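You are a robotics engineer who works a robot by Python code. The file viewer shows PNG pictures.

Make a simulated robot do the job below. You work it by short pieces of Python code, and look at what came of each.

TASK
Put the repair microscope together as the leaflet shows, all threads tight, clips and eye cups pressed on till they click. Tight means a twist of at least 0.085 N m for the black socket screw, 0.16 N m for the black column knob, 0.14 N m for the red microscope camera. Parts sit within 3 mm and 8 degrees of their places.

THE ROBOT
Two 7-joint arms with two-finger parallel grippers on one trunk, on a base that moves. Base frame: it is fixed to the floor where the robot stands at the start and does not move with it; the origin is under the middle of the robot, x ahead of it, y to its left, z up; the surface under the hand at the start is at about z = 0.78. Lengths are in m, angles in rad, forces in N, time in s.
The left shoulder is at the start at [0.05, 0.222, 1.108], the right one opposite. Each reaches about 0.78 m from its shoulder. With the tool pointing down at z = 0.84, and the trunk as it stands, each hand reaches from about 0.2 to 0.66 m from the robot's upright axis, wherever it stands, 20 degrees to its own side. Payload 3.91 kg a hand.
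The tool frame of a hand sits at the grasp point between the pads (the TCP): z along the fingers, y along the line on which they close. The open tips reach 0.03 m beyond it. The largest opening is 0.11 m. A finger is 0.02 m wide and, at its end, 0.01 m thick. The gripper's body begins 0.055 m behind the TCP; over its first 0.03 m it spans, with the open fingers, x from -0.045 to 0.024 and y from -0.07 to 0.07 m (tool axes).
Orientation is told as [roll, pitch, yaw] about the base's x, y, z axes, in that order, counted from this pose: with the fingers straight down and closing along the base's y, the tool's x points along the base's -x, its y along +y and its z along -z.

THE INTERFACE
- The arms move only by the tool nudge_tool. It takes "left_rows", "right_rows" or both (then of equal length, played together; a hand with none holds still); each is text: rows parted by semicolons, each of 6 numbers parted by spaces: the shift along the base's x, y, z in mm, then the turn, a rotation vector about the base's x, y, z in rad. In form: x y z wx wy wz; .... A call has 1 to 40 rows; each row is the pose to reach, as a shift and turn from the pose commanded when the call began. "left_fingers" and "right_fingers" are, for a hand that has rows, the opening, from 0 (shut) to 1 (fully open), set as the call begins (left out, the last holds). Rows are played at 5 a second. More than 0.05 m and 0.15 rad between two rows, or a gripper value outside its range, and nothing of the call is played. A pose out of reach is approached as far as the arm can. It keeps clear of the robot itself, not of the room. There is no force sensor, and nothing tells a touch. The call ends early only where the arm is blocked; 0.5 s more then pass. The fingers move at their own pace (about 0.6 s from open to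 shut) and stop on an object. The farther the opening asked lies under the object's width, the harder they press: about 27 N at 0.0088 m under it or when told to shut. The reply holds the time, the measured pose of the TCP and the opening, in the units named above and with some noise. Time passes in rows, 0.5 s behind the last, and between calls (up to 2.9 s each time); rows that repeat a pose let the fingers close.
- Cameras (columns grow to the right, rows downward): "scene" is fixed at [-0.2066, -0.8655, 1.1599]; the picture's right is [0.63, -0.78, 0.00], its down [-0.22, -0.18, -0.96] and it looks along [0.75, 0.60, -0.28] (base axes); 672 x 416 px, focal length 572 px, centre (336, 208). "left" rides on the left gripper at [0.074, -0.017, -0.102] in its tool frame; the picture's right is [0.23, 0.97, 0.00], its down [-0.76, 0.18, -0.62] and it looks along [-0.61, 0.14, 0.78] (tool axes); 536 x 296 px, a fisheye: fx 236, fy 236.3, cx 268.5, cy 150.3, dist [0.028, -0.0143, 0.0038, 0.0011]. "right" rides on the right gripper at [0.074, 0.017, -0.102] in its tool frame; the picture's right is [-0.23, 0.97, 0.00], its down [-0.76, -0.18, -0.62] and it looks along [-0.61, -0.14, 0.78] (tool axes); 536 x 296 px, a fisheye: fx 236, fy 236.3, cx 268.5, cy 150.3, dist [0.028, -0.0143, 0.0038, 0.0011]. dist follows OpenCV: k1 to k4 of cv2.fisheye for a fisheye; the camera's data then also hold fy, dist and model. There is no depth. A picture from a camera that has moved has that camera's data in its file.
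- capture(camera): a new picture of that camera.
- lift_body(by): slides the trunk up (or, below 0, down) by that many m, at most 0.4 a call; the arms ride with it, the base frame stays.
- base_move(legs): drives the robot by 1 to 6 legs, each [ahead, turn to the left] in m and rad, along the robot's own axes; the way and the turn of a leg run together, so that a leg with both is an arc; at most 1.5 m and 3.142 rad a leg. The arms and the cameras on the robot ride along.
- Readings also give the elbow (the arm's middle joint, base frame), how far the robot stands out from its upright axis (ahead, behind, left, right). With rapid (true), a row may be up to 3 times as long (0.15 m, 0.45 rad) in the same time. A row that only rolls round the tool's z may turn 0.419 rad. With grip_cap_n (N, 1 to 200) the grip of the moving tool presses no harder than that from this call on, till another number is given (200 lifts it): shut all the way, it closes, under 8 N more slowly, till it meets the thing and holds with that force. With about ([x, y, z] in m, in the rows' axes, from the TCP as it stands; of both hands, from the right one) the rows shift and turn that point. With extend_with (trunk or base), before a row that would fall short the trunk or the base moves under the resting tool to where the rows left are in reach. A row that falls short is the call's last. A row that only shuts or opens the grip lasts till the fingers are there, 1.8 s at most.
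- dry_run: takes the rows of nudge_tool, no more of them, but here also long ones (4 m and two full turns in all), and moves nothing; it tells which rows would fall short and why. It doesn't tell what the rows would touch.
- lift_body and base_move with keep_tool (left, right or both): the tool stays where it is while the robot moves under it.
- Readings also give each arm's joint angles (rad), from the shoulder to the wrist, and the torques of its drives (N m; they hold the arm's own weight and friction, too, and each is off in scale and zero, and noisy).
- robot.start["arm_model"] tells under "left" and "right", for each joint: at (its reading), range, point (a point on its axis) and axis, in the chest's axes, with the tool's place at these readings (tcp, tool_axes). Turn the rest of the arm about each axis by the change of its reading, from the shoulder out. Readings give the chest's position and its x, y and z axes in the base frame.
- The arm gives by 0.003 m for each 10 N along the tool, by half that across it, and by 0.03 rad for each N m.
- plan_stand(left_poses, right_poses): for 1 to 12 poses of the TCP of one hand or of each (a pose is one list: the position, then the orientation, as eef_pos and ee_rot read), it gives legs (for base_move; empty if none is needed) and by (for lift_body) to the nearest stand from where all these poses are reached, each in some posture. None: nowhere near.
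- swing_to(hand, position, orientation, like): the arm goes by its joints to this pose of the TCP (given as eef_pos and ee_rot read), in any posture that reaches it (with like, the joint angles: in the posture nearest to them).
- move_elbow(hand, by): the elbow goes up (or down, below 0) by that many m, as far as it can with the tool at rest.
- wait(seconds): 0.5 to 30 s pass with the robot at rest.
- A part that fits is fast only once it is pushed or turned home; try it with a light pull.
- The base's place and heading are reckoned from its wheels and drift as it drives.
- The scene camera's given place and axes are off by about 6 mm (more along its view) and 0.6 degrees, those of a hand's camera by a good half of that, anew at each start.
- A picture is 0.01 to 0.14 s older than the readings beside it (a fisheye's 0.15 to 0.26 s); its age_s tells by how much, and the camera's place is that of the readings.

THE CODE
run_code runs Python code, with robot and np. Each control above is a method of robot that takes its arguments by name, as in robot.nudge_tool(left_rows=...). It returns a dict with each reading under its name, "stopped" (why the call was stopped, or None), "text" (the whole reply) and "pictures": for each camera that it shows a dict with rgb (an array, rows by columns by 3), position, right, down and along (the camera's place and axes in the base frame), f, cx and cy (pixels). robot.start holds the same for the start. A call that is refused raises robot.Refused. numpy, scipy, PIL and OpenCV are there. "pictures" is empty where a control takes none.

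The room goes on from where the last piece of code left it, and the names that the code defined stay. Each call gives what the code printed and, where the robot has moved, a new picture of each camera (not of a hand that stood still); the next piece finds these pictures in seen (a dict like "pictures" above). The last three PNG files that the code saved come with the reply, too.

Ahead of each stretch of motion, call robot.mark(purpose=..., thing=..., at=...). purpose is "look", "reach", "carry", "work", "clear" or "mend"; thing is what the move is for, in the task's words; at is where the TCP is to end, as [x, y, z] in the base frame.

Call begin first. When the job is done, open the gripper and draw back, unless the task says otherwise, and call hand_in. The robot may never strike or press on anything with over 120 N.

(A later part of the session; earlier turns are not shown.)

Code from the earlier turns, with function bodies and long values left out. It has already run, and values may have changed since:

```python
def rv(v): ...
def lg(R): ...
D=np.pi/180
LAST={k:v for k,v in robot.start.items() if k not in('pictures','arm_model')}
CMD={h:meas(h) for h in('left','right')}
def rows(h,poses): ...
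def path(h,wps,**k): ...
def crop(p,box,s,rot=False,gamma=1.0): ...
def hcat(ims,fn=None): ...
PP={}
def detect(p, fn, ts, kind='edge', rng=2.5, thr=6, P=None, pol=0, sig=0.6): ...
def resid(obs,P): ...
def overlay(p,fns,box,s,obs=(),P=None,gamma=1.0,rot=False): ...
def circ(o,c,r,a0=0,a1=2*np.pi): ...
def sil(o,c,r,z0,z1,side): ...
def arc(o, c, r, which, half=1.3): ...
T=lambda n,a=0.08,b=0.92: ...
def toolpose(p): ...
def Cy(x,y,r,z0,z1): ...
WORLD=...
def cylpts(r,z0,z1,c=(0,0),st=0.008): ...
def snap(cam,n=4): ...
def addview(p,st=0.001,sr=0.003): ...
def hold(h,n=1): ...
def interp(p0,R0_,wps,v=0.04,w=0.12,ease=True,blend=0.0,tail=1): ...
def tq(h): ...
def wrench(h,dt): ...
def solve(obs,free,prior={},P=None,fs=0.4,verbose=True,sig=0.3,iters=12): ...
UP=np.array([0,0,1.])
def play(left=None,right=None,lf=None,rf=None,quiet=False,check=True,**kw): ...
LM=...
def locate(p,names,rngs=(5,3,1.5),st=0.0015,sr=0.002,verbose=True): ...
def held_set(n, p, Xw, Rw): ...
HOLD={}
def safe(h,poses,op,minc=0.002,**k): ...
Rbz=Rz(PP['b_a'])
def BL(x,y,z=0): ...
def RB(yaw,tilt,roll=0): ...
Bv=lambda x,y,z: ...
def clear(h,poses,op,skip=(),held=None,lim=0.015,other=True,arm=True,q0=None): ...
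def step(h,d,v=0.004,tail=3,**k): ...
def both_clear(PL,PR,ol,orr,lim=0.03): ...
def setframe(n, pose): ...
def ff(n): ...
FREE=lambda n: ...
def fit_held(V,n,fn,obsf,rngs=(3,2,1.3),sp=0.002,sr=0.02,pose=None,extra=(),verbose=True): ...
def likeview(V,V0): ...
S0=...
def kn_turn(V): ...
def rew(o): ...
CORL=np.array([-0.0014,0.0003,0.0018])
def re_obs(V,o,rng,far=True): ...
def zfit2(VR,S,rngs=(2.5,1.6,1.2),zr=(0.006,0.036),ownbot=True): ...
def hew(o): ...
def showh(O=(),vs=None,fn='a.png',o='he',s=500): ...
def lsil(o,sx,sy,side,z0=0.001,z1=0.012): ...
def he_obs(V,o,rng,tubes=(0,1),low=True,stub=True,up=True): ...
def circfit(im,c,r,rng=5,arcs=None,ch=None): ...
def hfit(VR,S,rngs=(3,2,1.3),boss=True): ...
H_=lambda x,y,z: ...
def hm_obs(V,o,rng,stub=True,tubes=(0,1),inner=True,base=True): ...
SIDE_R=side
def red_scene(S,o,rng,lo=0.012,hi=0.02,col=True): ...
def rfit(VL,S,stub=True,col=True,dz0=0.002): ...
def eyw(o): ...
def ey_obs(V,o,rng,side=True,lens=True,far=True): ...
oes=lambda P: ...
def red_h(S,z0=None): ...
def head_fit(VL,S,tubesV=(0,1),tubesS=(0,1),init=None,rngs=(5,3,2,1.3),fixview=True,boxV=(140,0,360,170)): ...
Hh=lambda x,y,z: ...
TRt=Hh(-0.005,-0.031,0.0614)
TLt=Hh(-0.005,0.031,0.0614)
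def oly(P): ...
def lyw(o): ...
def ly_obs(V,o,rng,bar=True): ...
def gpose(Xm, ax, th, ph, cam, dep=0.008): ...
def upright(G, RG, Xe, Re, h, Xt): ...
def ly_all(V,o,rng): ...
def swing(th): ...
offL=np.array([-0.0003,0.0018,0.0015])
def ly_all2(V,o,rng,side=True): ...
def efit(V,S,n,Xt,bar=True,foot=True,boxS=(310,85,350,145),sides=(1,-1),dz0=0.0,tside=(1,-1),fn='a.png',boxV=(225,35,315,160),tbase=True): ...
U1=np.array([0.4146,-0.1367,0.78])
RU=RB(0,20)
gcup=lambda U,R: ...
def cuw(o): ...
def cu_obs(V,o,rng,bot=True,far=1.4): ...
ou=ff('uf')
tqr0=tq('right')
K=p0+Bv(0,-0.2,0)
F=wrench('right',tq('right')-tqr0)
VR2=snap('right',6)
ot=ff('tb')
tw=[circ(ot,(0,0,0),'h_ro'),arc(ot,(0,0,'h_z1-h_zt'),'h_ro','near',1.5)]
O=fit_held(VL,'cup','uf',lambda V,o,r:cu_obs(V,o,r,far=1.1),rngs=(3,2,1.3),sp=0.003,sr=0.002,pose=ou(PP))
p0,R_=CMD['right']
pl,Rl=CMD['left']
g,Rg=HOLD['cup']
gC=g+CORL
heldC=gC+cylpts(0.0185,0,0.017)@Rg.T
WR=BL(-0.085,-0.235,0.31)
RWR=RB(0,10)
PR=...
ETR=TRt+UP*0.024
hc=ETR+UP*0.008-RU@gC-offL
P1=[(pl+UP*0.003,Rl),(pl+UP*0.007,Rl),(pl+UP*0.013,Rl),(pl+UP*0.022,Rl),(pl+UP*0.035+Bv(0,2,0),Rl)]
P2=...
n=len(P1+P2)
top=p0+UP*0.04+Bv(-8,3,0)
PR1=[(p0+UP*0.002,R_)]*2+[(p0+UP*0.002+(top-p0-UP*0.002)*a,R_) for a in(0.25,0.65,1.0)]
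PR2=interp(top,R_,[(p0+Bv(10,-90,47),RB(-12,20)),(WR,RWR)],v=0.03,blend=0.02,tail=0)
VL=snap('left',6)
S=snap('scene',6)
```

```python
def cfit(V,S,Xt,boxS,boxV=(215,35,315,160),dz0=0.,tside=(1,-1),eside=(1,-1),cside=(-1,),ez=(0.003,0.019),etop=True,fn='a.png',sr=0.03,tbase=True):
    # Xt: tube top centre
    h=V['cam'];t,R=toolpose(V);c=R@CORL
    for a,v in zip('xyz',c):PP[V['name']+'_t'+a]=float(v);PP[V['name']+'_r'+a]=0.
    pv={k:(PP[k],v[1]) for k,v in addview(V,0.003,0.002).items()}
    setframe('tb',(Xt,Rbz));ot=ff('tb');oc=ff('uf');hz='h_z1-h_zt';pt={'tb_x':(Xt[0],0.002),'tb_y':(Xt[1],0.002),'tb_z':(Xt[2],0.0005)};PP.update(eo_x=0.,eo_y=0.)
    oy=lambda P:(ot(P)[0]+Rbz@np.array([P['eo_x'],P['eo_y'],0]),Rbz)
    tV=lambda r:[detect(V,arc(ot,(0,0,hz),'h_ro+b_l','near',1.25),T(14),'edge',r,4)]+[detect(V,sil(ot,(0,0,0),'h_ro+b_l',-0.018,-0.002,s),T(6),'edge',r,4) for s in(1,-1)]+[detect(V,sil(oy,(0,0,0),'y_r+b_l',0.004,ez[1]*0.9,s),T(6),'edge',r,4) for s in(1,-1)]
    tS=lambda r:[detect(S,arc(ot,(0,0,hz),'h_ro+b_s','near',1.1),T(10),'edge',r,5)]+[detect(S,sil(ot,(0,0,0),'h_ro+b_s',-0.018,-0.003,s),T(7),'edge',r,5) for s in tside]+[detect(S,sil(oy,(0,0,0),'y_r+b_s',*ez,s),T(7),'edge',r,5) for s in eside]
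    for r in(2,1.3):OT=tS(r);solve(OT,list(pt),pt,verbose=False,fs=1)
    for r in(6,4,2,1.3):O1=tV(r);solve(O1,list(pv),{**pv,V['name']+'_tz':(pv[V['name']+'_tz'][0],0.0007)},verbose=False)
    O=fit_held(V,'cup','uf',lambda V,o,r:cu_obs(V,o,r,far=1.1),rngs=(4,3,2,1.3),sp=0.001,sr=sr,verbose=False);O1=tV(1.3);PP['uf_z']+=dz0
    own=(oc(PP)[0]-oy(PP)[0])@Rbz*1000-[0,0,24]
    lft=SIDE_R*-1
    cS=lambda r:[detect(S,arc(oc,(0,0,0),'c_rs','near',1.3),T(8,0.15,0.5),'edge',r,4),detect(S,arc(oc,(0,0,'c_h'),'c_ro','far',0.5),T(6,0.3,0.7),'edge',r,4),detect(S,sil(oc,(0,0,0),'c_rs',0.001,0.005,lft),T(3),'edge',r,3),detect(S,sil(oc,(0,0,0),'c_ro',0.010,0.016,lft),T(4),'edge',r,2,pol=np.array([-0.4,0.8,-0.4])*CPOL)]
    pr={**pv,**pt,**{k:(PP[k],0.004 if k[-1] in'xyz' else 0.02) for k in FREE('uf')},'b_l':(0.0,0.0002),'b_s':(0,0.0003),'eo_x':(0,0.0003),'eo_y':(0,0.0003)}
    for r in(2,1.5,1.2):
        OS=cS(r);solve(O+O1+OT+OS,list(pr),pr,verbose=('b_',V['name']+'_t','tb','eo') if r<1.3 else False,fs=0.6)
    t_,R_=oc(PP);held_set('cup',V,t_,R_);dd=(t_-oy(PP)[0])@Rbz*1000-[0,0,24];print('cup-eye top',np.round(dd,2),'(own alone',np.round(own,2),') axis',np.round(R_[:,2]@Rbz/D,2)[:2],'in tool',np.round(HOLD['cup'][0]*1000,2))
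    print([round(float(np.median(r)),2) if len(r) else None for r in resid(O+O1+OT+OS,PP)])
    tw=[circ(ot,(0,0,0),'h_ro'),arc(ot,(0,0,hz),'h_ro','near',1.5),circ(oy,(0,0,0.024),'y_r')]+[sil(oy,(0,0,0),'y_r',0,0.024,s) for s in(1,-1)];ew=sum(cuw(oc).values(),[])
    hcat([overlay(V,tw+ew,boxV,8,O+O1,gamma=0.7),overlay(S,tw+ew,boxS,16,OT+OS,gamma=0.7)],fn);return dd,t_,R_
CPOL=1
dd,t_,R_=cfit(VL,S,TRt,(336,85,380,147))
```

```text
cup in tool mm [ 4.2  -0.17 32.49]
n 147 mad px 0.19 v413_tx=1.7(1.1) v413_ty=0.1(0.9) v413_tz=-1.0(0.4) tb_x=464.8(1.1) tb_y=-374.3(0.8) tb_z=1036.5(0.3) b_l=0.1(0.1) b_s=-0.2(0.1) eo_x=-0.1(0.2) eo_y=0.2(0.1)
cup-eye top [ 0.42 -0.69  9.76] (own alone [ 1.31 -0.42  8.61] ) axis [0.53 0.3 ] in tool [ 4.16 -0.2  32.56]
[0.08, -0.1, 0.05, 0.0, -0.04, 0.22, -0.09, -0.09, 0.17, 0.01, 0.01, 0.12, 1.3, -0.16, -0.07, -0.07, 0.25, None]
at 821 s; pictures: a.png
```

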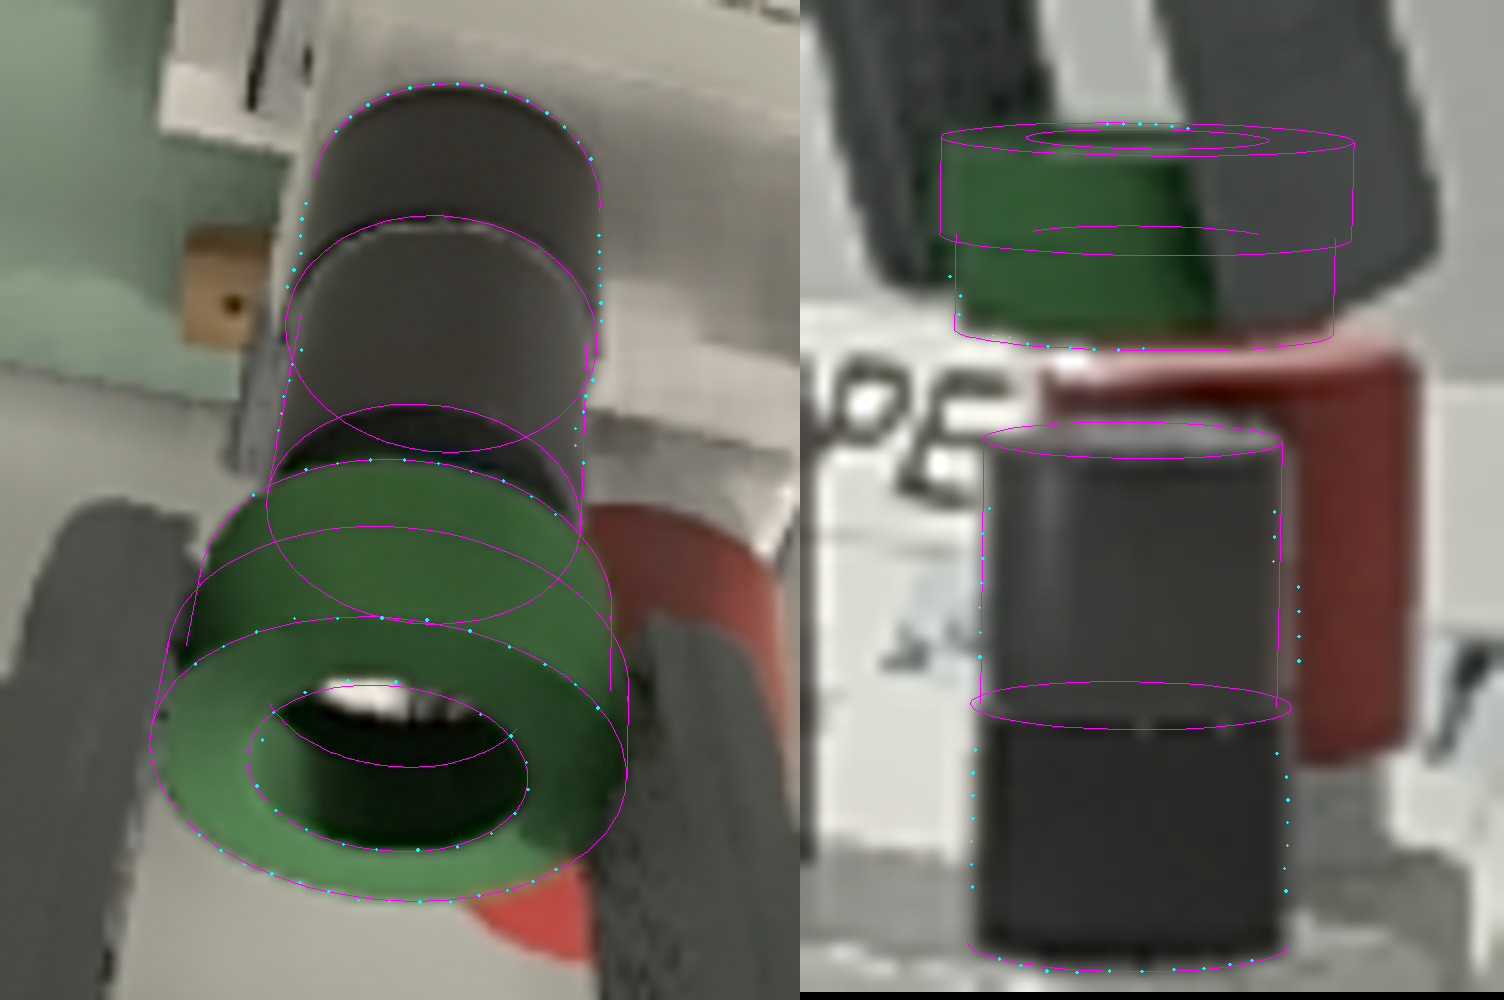

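```python
step('left',(-0.45,0.7,-8.0),v=0.003,tail=3)
VL=snap('left',6);S=snap('scene',6);likeview(S,S0)
CPOL=-1
dd,t_,R_=cfit(VL,S,TRt,(336,85,380,147),ez=(0.003,0.016),eside=(-SIDE_R,),sr=0.01)
```

```text
left pos [ 0.4556 -0.3727  1.0944] rpy(deg) [  0.3 -20.1  -8.2] open 0.0346 err mm [-0.8  2.   2.5] deg [ 0.26 -0.09  0.36] q [ 1.79 -0.09 -1.49  1.78 -1.68  1.68 -1.32]
v415 left exact [ 0.4567 -0.373   1.0944] rpy [  0.27 -20.16  -8.22] err mm [0.26 1.67 2.48] deg [ 0.22 -0.2   0.32] open 0.0346
cup in tool mm [ 4.   -0.13 32.69]
n 145 mad px 0.21 v415_tx=1.0(1.1) v415_ty=0.3(0.9) v415_tz=-1.3(0.4) tb_x=464.9(1.1) tb_y=-374.1(0.8) tb_z=1036.4(0.3) b_l=0.1(0.1) b_s=-0.2(0.1) eo_x=-0.1(0.2) eo_y=0.3(0.1)
cup-eye top [ 0.06 -0.06  0.7 ] (own alone [0.5  0.19 0.18] ) axis [0.54 0.45] in tool [ 4.15 -0.19 32.5 ]
[0.09, 0.02, -0.09, -0.06, -0.01, 0.16, -0.09, -0.26, 0.21, -0.01, 0.09, 0.15, -0.11, -0.27, -0.13, -0.76, -0.01]
at 823 s; pictures: scene, left, a.png
```

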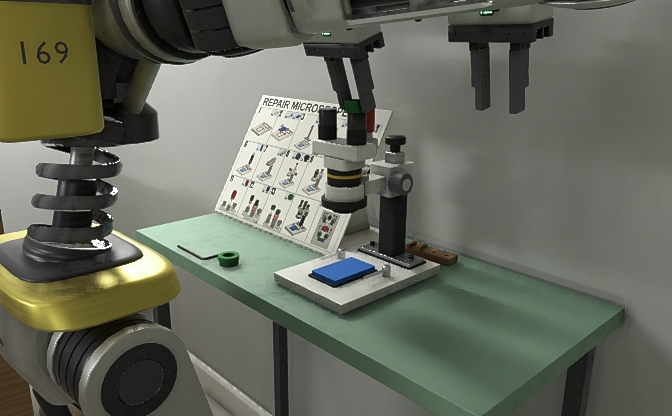

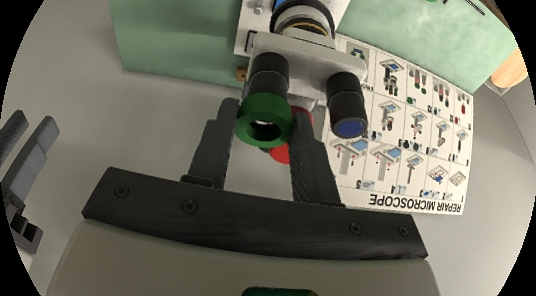

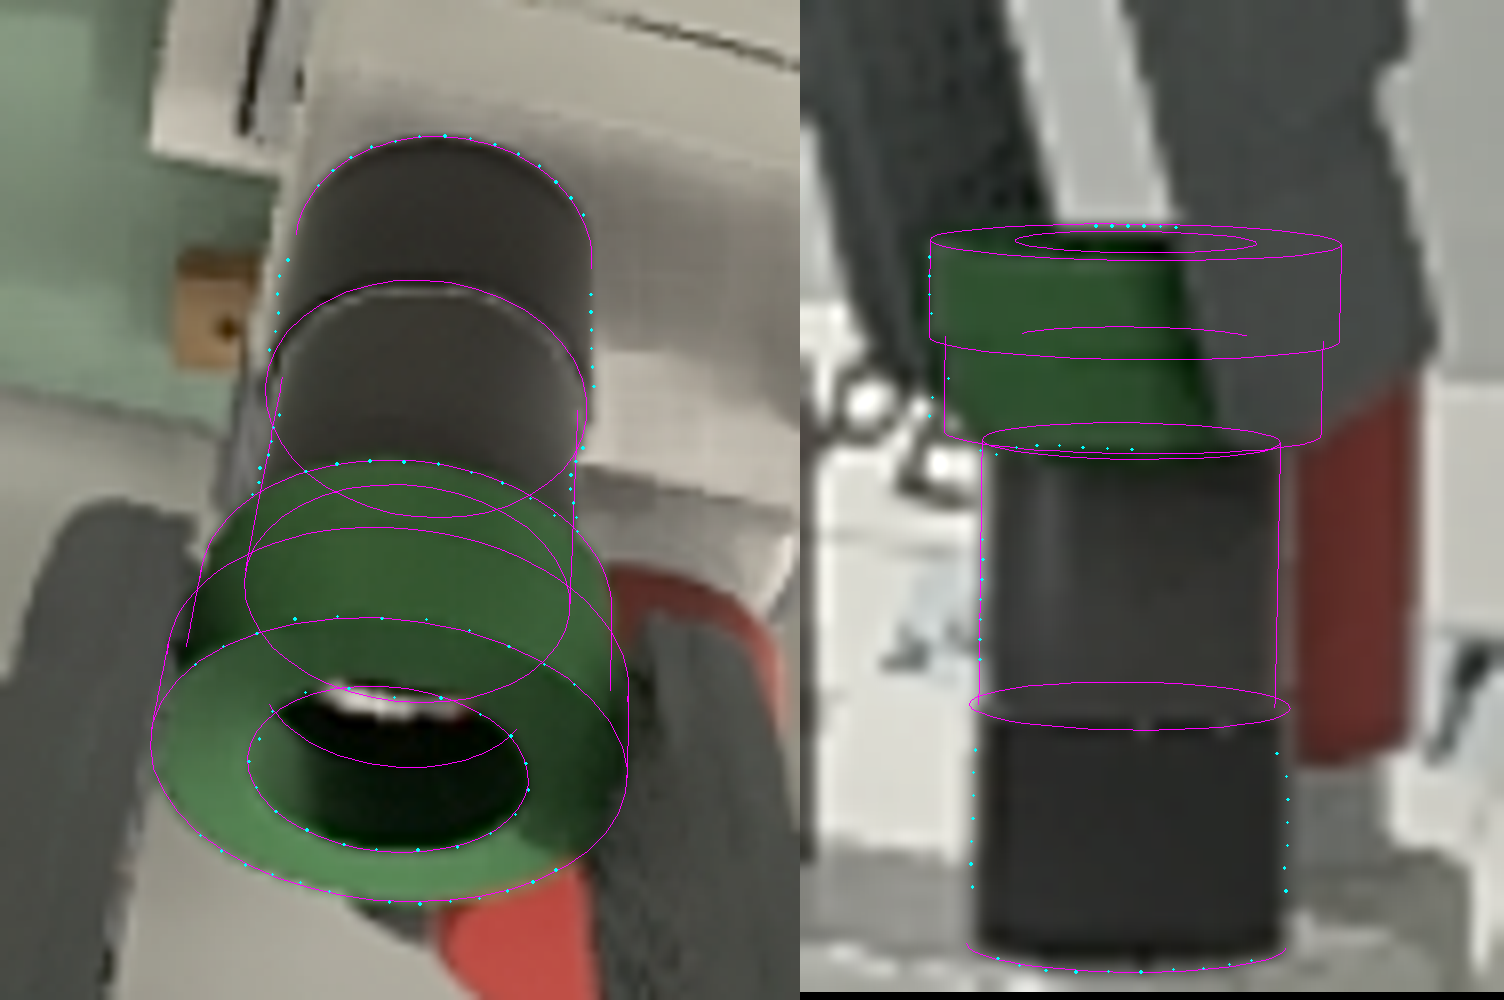

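```python
tql0=tq('left');pl,Rl=CMD['left'];KC=pl.copy()
robot.mark(purpose='work',thing='eye cup',at=list(map(float,pl-UP*0.015)))
step('left',(-0.1,0,-10.0),v=0.0025,tail=2);print(wrench('left',tq('left')-tql0))
VL=snap('left',6);S=snap('scene',6);likeview(S,S0)
dd,t_,R_=cfit(VL,S,TRt,(336,85,380,147),ez=(0.003,0.011),eside=(-SIDE_R,),sr=0.01)
```

```text
left pos [ 0.4565 -0.3725  1.085 ] rpy(deg) [  0.1 -20.3  -8.3] open 0.0346 err mm [0.2 2.2 3.1] deg [ 0.06 -0.35  0.19] q [ 1.78 -0.08 -1.51  1.8  -1.7   1.66 -1.31]
[-0.7 -0.3  4.9]
v417 left exact [ 0.4565 -0.3741  1.0851] rpy [ -0.01 -20.38  -8.15] err mm [0.18 0.55 3.2 ] deg [-0.07 -0.38  0.3 ] open 0.0346
cup in tool mm [ 4.11 -0.07 32.48]
n 142 mad px 0.17 v417_tx=1.0(1.1) v417_ty=1.1(0.9) v417_tz=-0.6(0.4) tb_x=464.7(1.1) tb_y=-374.4(0.8) tb_z=1036.3(0.3) b_l=0.3(0.1) b_s=-0.2(0.1) eo_x=-0.6(0.2) eo_y=0.0(0.1)
cup-eye top [ 0.46  0.22 -7.94] (own alone [ 0.84  0.46 -9.03] ) axis [0.34 0.57] in tool [ 4.16 -0.15 32.41]
[0.13, -0.02, 0.01, -0.05, -0.1, -0.02, 0.07, 0.64, -0.38, 0.08, -0.04, 0.1, -0.1, -0.31, -0.15, 0.23, 0.07]
at 825 s; pictures: scene, left, a.png
```

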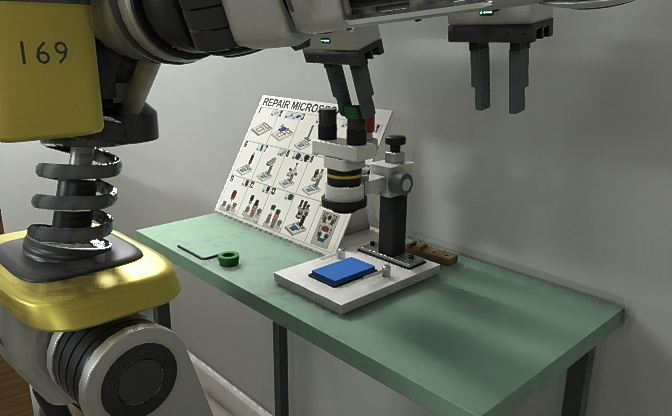

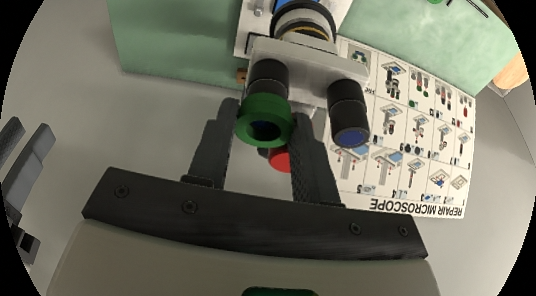

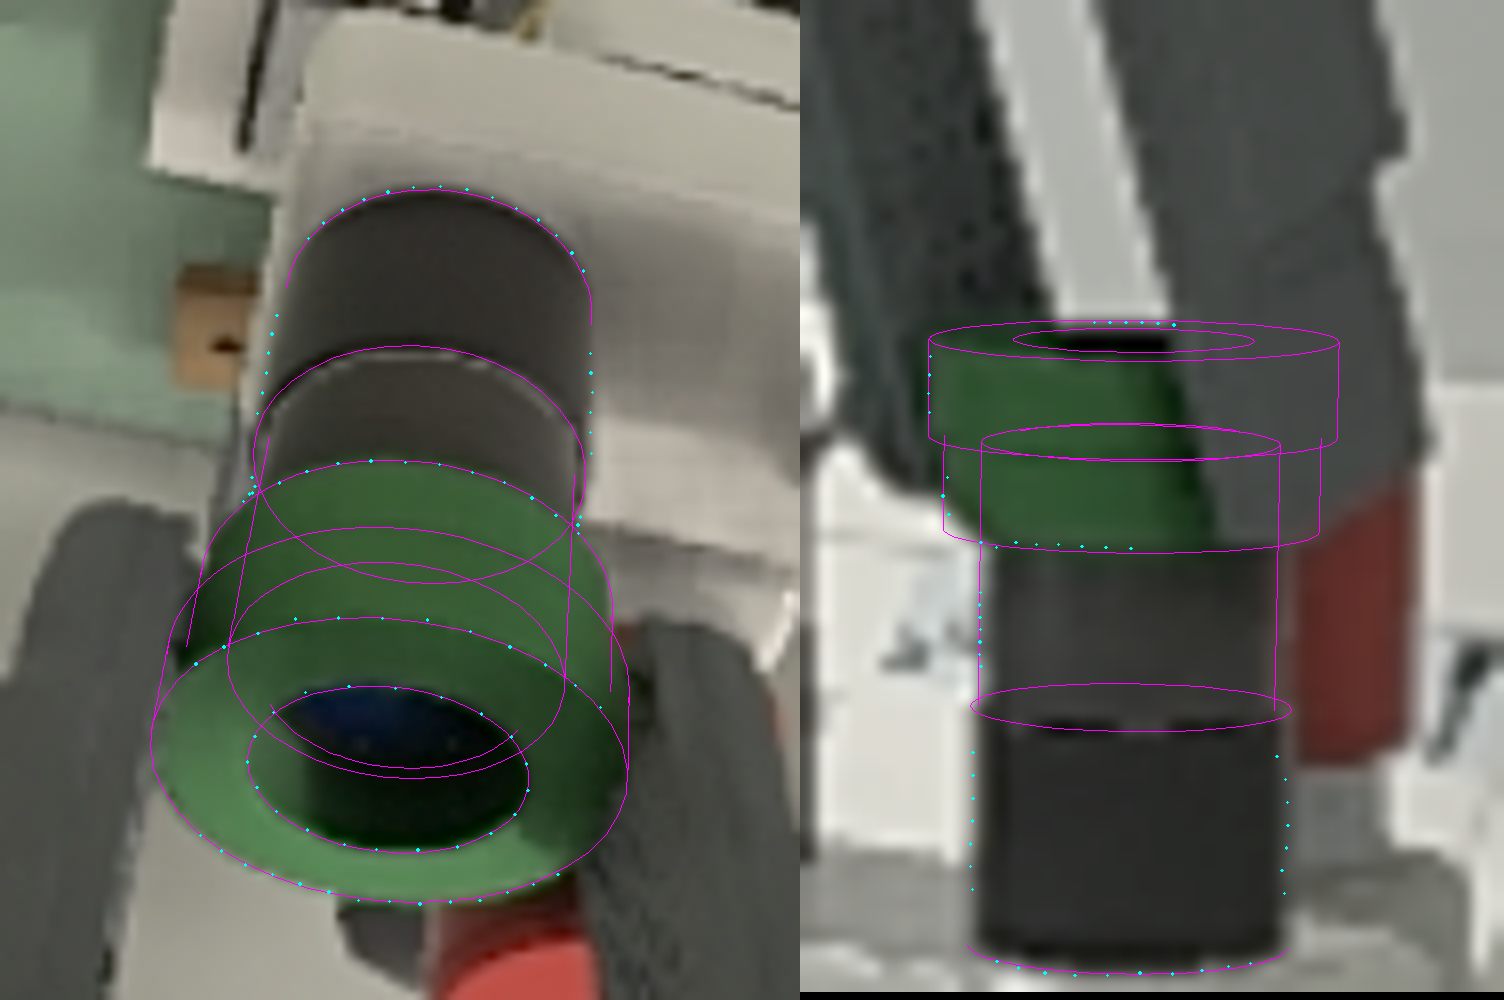

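```python
step('left',(0,0,-6.5),v=0.002,tail=2);print(wrench('left',tq('left')-tql0))
VL=snap('left',6);S=snap('scene',6);likeview(S,S0);VLc1=VL;Sc1=S
dd,t_,R_=cfit(VL,S,TRt,(336,85,380,147),ez=(0.003,0.011),eside=(-SIDE_R,),sr=0.02)
```

```text
left pos [ 0.4557 -0.3733  1.0842] rpy(deg) [  0.1 -21.   -8.2] open 0.0346 err mm [-0.6  1.4  8.8] deg [-0.09 -0.97  0.28] q [ 1.78 -0.09 -1.52  1.8  -1.71  1.67 -1.3 ]
[ 1.4  2.2 17.1]
v419 left exact [ 0.4541 -0.3735  1.084 ] rpy [  0.2  -21.06  -8.22] err mm [-2.16  1.19  8.61] deg [ 0.03 -1.08  0.31] open 0.0346
cup in tool mm [ 4.03 -0.08 32.53]
n 140 mad px 0.20 v419_tx=2.1(1.1) v419_ty=-0.2(0.9) v419_tz=-0.5(0.4) tb_x=463.8(1.1) tb_y=-375.0(0.8) tb_z=1035.9(0.3) b_l=0.3(0.1) b_s=-0.2(0.1) eo_x=-0.7(0.2) eo_y=-0.1(0.1)
cup-eye top [ 0.54  0.17 -8.35] (own alone [ 0.23  0.26 -8.79] ) axis [-0.49  0.39] in tool [ 4.17 -0.19 32.36]
[0.09, -0.0, -0.0, -0.07, -0.03, -0.17, 0.1, 0.62, -0.81, 0.05, 0.0, 0.14, -0.1, -0.32, -0.26, 0.18, -0.03]
at 826 s; pictures: scene, a.png
```

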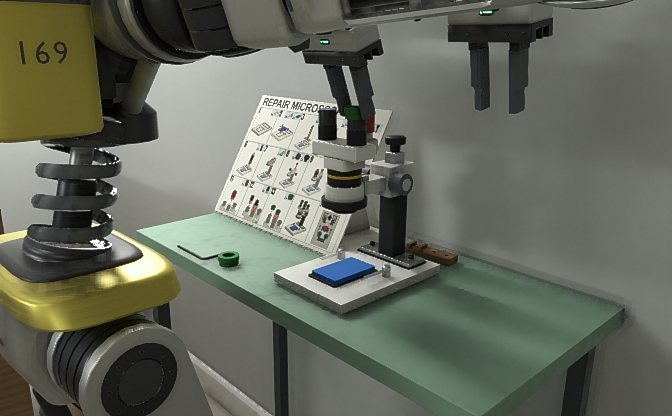

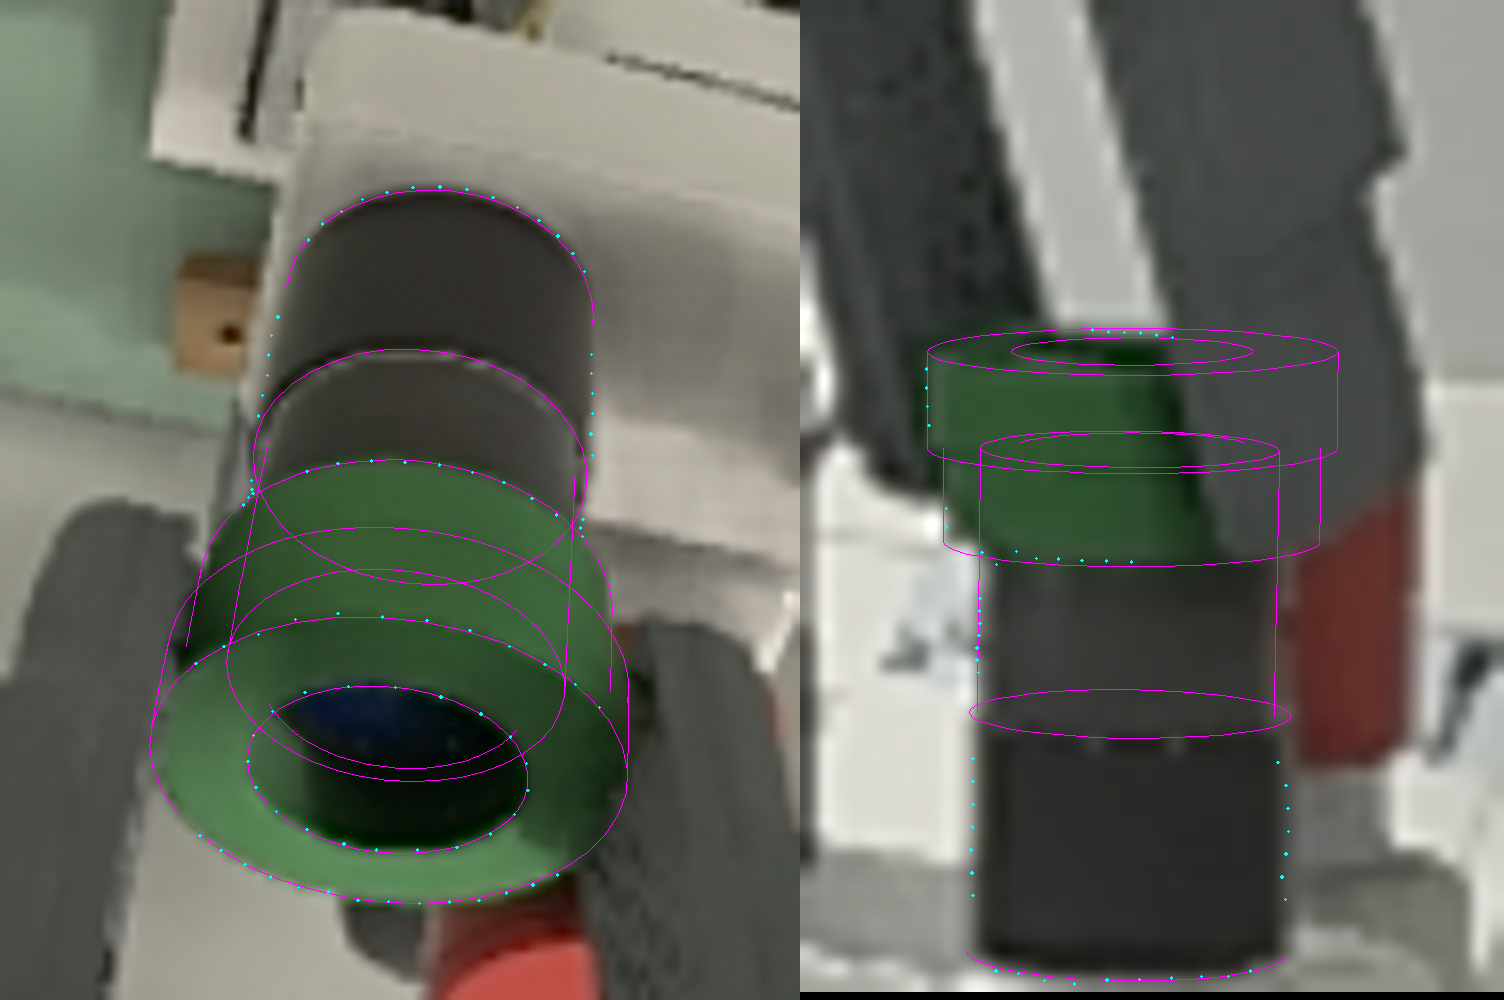

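```python
step('left',(0,0,12.0),v=0.003,tail=2);print(wrench('left',tq('left')-tql0))
VL=snap('left',6);S=snap('scene',6);likeview(S,S0)
hcat([crop(VLc1,(225,45,305,155),6,gamma=0.7),crop(VL,(225,45,305,155),6,gamma=0.7),crop(Sc1,(338,90,378,147),11.5,gamma=0.7),crop(S,(338,90,378,147),11.5,gamma=0.7)],'a.png')
```

```text
left pos [ 0.4542 -0.3718  1.0886] rpy(deg) [  0.2 -20.2  -8.1] open 0.0346 err mm [-2.1  2.9  1.2] deg [ 0.14 -0.19  0.38] q [ 1.78 -0.08 -1.5   1.79 -1.69  1.67 -1.31]
[ 0.5 -0.6  0.1]
v421 left exact [ 0.4553 -0.372   1.0881] rpy [  0.22 -20.01  -8.15] err mm [-1.04  2.62  0.68] deg [ 0.2  -0.04  0.38] open 0.0346
at 828 s; pictures: scene, left, a.png
```

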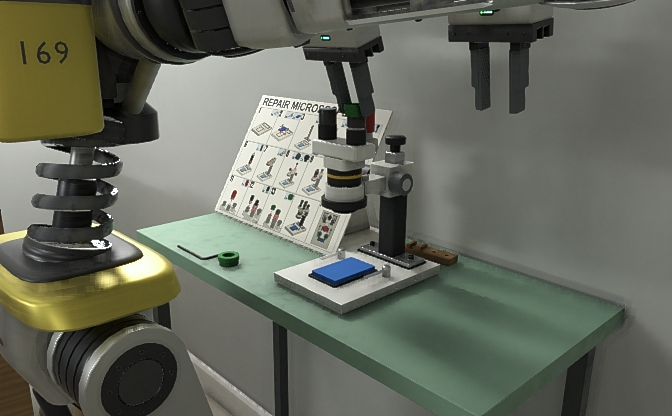

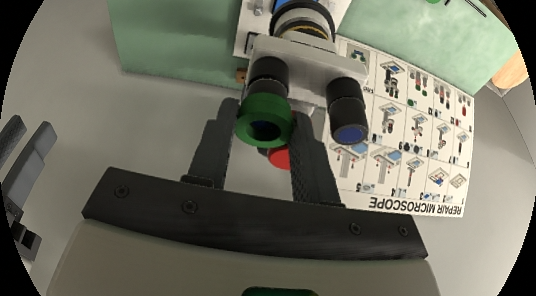

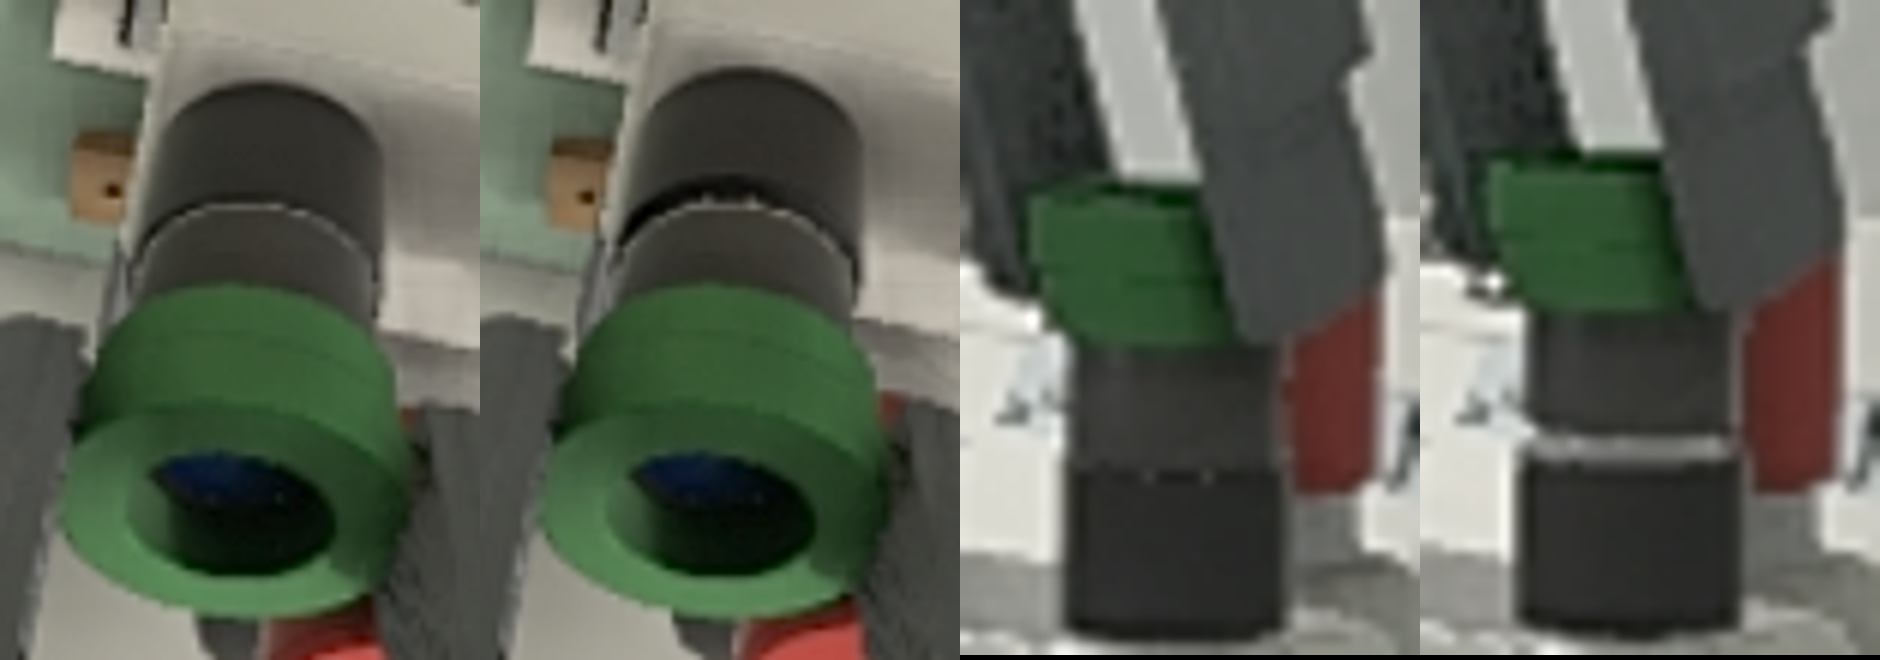

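```python
WORLD['cupRM']=[Cy(TRt[0],TRt[1],0.0185,TRt[2]+0.0156,TRt[2]+0.033)]
pl,Rl=CMD['left'];K=KC+Bv(-0.1,0,-10.6)
GU=gcup(U1,RU)-offL
P0=interp(pl,Rl,[(K,Rl)],v=0.0025,tail=1)
PL=[(K+UP*0.001,Rl)]*2+interp(K+UP*0.001,Rl,[(K+UP*0.032+Bv(-5,0,0),Rl),(K+Bv(-25,140,25),Rl),(GU-RU[:,2]*0.13+Bv(10,0,0),RU),(GU-RU[:,2]*0.04,RU)],v=0.032,blend=0.02,tail=1)
safe('left',[(p+offL,R) for p,R in PL],0.05,lim=0.025);clear('left',[(GU+offL,RU)],0.05,lim=0.03)
print(robot.dry_run(left_rows=rows('left',P0+PL))['text'])
```

```text
left 20 rows; near: finger-cupRM 5.9@0, finger-eyeRM 10.9@0, finger-eyeLM 12.9@0, finger-redM 15.7@0, finger-headM 19.4@0 | ik err 0.1375 margin 0.02 q_end [ 1.21  0.65 -2.12  2.46 -2.69  1.5  -1.15]
left 1 rows; near: finger-table 3.1@0, finger-key 4.1@0, finger-cup1 6.9@0 | ik err 0.0000 margin 0.14 q_end [ 1.27  0.57 -2.26  2.33 -2.72  1.35 -1.07]
left hand would fall short: row 17, 18, 19, 20, 21, 22, 23, 24, 25, 26 (row 17: joint 4 at its end (1 is at the shoulder); short by 0.011 m and 0.0 rad; another posture of the arm reaches the last pose; with extend_with the robot looks for a place from which the rows are in reach)
at 828 s; pictures: scene
```

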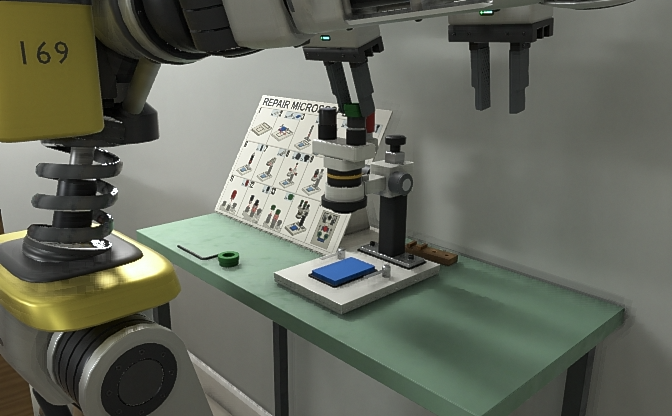

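```python
def gcup2(U,R,tl):
    hd=(R[:,2]-UP*R[2,2]);hd=hd/np.linalg.norm(hd);return np.array([U[0],U[1],0.78+0.0127])-R[:,2]*0.0232
for yw,tl in((20,12),(40,20),(40,12),(60,20),(60,12)):
    Rq=RB(yw,tl);GU=gcup2(U1,Rq,tl)-offL;Rm=rv(lg(Rq@Rl.T)*0.5)@Rl
    PL=[(K+UP*0.001,Rl)]*2+interp(K+UP*0.001,Rl,[(K+UP*0.032+Bv(-5,0,0),Rl),(K+Bv(-5,135,22),Rm),(GU+UP*0.12+Bv(20,-20,0),Rq),(GU-Rq[:,2]*0.04,Rq)],v=0.032,blend=0.02,tail=1)
    print(yw,tl);clear('left',[(p+offL,R) for p,R in PL[4:]]+[(GU+offL,Rq)],0.05,lim=0.025)
```

```text
20 12
left 16 rows; near: finger-key 4.0@15, finger-table 4.5@15, finger-cup1 6.4@15, finger-cupRM 11.1@0, finger-eyeLM 16.2@2, finger-eyeRM 20.9@0 | ik err 0.0000 margin 0.10 q_end [ 1.19  0.61 -2.06  2.26 -2.47  1.4  -0.94]
40 20
left 16 rows; near: finger-table 3.4@15, finger-cup1 6.0@15, finger-key 6.8@15, finger-cupRM 10.6@0, finger-eyeLM 16.1@2, finger-eyeRM 20.4@0 | ik err 0.0000 margin 0.14 q_end [ 1.34  0.36 -2.24  2.22 -2.39  1.48 -0.36]
40 12
left 16 rows; near: finger-table 4.5@15, finger-cup1 6.0@15, finger-key 6.1@15, finger-cupRM 10.8@0, finger-eyeLM 15.8@2, finger-eyeRM 20.5@0 | ik err 0.0000 margin 0.15 q_end [ 1.25  0.53 -2.09  2.22 -2.36  1.42 -0.57]
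60 20
left 16 rows; near: finger-table 3.4@15, finger-cup1 5.7@15, finger-cupRM 10.3@0, finger-key 12.6@15, finger-eyeLM 15.1@2, finger-eyeRM 19.3@0 | ik err 0.0000 margin 0.23 q_end [ 1.36  0.31 -2.21  2.15 -2.21  1.48 -0.08]
60 12
left 16 rows; near: finger-table 4.5@15, finger-cup1 5.7@15, finger-cupRM 10.7@0, finger-key 12.5@15, finger-eyeLM 15.2@2, finger-eyeRM 19.6@0 | ik err 0.0000 margin 0.21 q_end [ 1.28  0.49 -2.1   2.18 -2.25  1.42 -0.24]
at 828 s; pictures: none, as the robot has not moved
```

```python
Rq=RB(60,20);GU=gcup2(U1,Rq,20)-offL;Rm=rv(lg(Rq@Rl.T)*0.5)@Rl
PL=[(K+UP*0.001,Rl)]*2+interp(K+UP*0.001,Rl,[(K+UP*0.032+Bv(-5,0,0),Rl),(K+Bv(-5,135,22),Rm),(GU+UP*0.12+Bv(20,-20,0),Rq),(GU-Rq[:,2]*0.04,Rq)],v=0.032,blend=0.02,tail=1)
safe('left',[(p+offL,R) for p,R in PL],0.05,lim=0.02)
t=robot.dry_run(left_rows=rows('left',P0+PL))['text'];print(t);assert 'every row' in t
robot.mark(purpose='work',thing='eye cup',at=list(map(float,K)))
play(left=P0,check=False);print(wrench('left',tq('left')-tql0))
robot.mark(purpose='reach',thing='eye cup',at=list(map(float,GU)))
play(left=PL,lf=0.05/0.11,check=False)
VL=snap('left',6);S=snap('scene',6);likeview(S,S0);VLu4=VL
OL=locate(VL,['base','mat'])
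O=fit_held(VL,'cup','uf',lambda V,o,r:cu_obs(V,o,r),rngs=(5,3,2,1.3),sp=0.003,sr=0.002,pose=(U1,Rbz));g,Rg=HOLD['cup'];print('ring mid',(g+CORL+Rg@np.array([0,0,0.0127]))*1000)
hcat([overlay(VL,sum(cuw(ou).values(),[]),(205,35,325,135),7,O,gamma=0.8),crop(S,(305,90,395,170),10,gamma=0.8)],'a.png')
```

```text
left 19 rows; near: finger-cupRM 5.9@0, finger-eyeRM 10.9@0, finger-eyeLM 12.9@0, finger-redM 15.7@0, finger-headM 19.4@0 | ik err 0.0000 margin 0.23 q_end [ 1.45  0.27 -2.17  2.23 -2.09  1.52 -0.02]
every row is in reach
left pos [ 0.4553 -0.3736  1.0844] rpy(deg) [  0.2 -20.2  -8.1] open 0.0346 err mm [-1.   1.1  3.1] deg [ 0.18 -0.25  0.4 ] q [ 1.78 -0.09 -1.51  1.8  -1.7   1.66 -1.3 ]
[0.2 0.6 4.3]
left pos [ 0.401  -0.1532  0.8519] rpy(deg) [  0.3 -20.1  52. ] open 0.0501 err mm [-0.5  2.2  1.3] deg [0.25 0.14 0.52] q [ 1.45  0.27 -2.16  2.23 -2.08  1.52 -0.02]
v423 left exact [ 0.4007 -0.1545  0.8506] rpy [  0.26 -20.28  51.96] err mm [-0.78  0.89 -0.01] deg [0.37 0.02 0.51] open 0.0501
n 10 mad px 0.09 v423_tx=0.1(1.5) v423_rx=0.2(2.0) v423_ty=0.8(0.4) v423_ry=-0.0(2.0) v423_tz=0.0(1.5) v423_rz=-0.6(1.4)
n 57 mad px 0.21 uf_x=413.8(0.2) uf_y=-136.4(0.3) uf_z=776.9(0.3) uf_u=-1.1(1.9) uf_v=0.4(1.9) uf_w=0.0(2.0)
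cup in tool mm [ 5.23  0.14 76.7 ]
ring mid [-0.59    0.4971 66.5892]
at 834 s; pictures: scene, left, a.png
```

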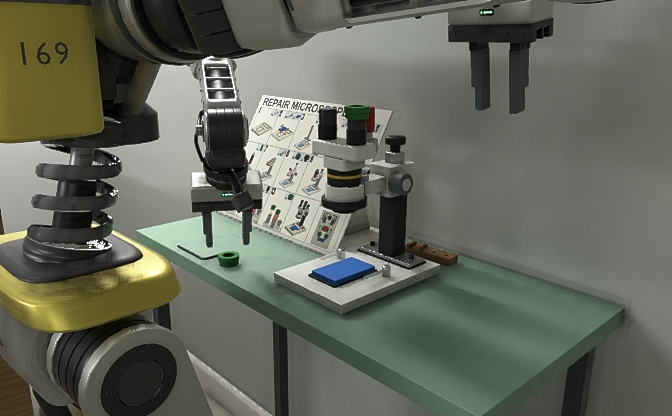

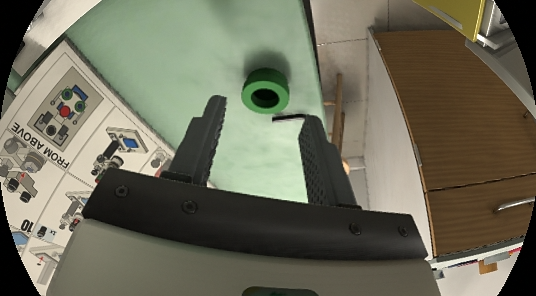

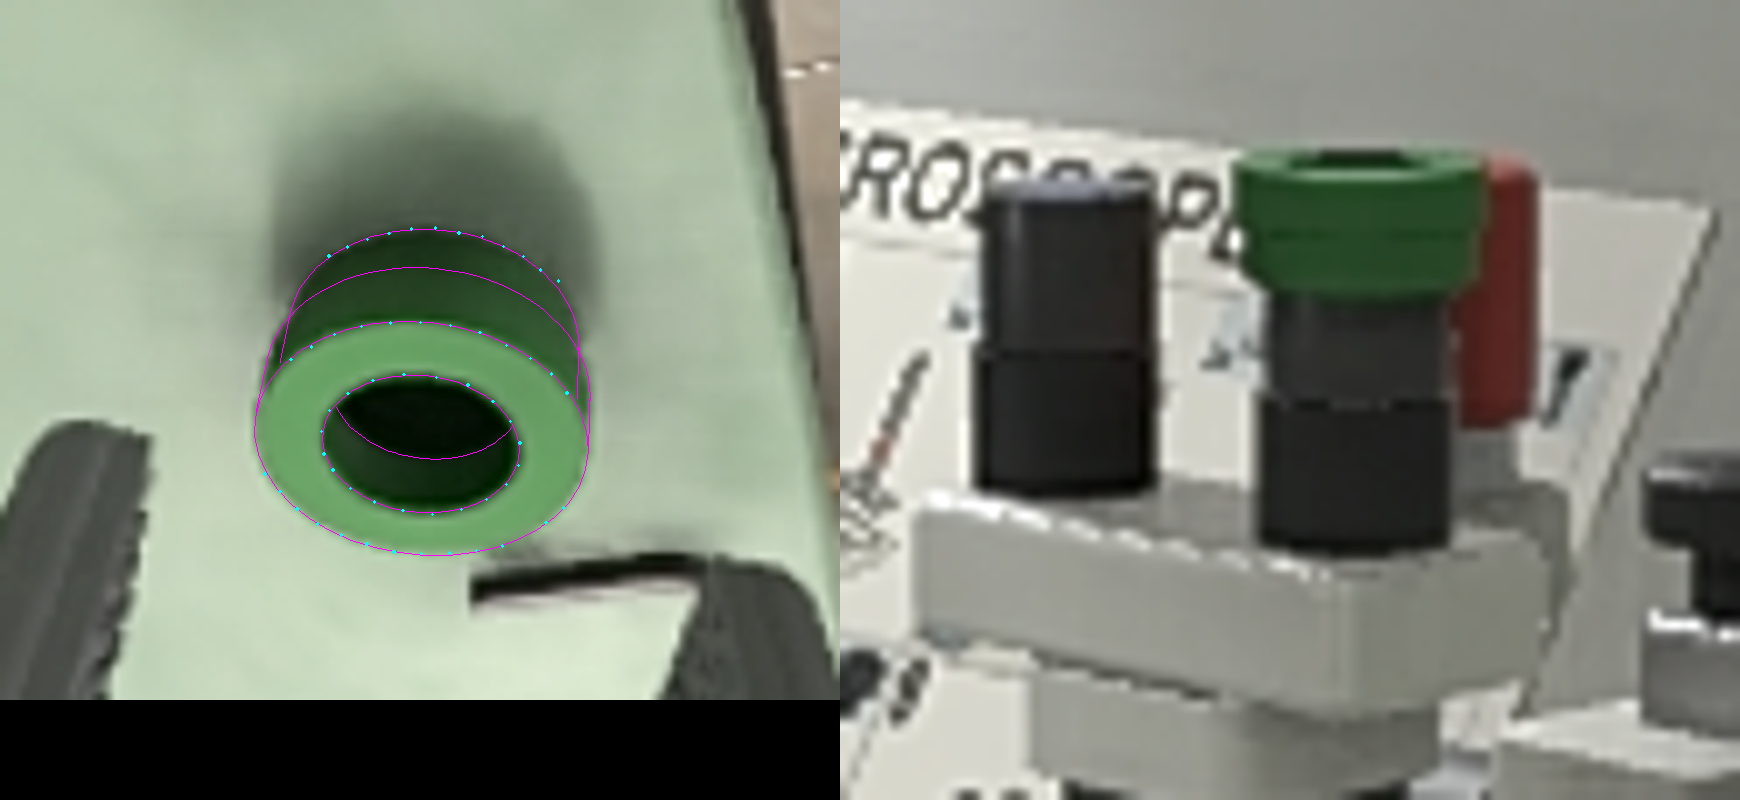

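```python
t,R=toolpose(VL);c=R@CORL
for a,v in zip('xyz',c):PP[VL['name']+'_t'+a]=float(v);PP[VL['name']+'_r'+a]=0.
setframe('uf',(np.array([0.4138,-0.1364,0.7794]),Rbz));PP['uf_x']-=0.001;PP['uf_y']-=0.002
for rng in(4,2,1.3):
    O=cu_obs(VL,ou,rng);solve(O,['uf_x','uf_y'],verbose=rng<1.5,fs=1)
gm=(ou(PP)[0]+UP*0.0127-t)@R;print(gm*1000)
pl,Rl=CMD['left'];GU=pl+R@(gm-np.array([0,0,0.0232]));print(GU)
PL=path('left',[(GU,Rl)],v=0.011,tail=2);clear('left',[(p+(t-pl),R) for p,R in PL],0.05,lim=0.02)
play(left=PL,quiet=True)
VL=snap('left',6)
O=fit_held(VL,'cup','uf',lambda V,o,r:cu_obs(V,o,r),rngs=(5,3,2,1.3),sp=0.003,sr=0.002,pose=(ou(PP)[0]-c,Rbz));g,Rg=HOLD['cup'];gm=g+CORL+Rg@np.array([0,0,0.0127]);print('ring mid',gm*1000)
if abs(gm[1])<0.003 and abs(gm[0])<0.004 and 0.019<gm[2]<0.0265:
    pl,Rl=CMD['left'];play(left=[(pl+Rl[:,1]*gm[1]*0.7,Rl)]*4,lf=0.0,grip_cap_n=200);VL=snap('left',6)
    O=fit_held(VL,'cup','uf',lambda V,o,r:cu_obs(V,o,r,far=1.1),rngs=(3,2,1.3),sp=0.003,sr=0.002,pose=ou(PP));g,Rg=HOLD['cup'];print('ring mid',(g+CORL+Rg@np.array([0,0,0.0127]))*1000)
hcat([overlay(VL,sum(cuw(ou).values(),[]),(205,65,325,165),7,O,gamma=0.8)],'a.png')
```

```text
n 57 mad px 0.68 uf_x=412.8(0.1) uf_y=-138.3(0.1)
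[ 1.3017  0.17   61.8658]
[ 0.4087 -0.1456  0.8139]
left 8 rows; near: finger-table 2.7@5, finger-cup1 5.5@5, finger-key 14.4@5 | ik err 0.0000 margin 0.29 q_end [ 1.29  0.35 -2.15  2.15 -2.24  1.54 -0.12]
v425 left exact [ 0.4094 -0.1442  0.8155] rpy [  0.29 -20.21  51.91] err mm [0.69 1.4  1.6 ] deg [0.33 0.08 0.46] open 0.0501
n 58 mad px 0.22 uf_x=415.8(0.1) uf_y=-136.7(0.2) uf_z=780.9(0.2) uf_u=-1.8(1.8) uf_v=1.2(1.9) uf_w=0.0(2.0)
cup in tool mm [ 2.7  -0.65 35.89]
ring mid [-3.1171 -0.2916 25.7775]
left pos [ 0.4086 -0.1443  0.8154] rpy(deg) [  0.3 -20.1  52. ] open 0.035 err mm [-0.3  1.4  1.5] deg [0.25 0.14 0.52] q [ 1.39  0.29 -2.24  2.15 -2.18  1.46 -0.05]
v426 left exact [ 0.4093 -0.1444  0.8155] rpy [  0.28 -20.2   51.89] err mm [0.47 1.39 1.68] deg [0.32 0.08 0.44] open 0.035
n 58 mad px 0.17 uf_x=415.5(0.1) uf_y=-136.7(0.2) uf_z=781.7(0.2) uf_u=-1.8(1.8) uf_v=1.0(1.9) uf_w=0.0(2.0)
cup in tool mm [ 2.46 -0.26 35.19]
ring mid [-3.3805  0.0912 25.0914]
at 837 s; pictures: scene, left, a.png
```

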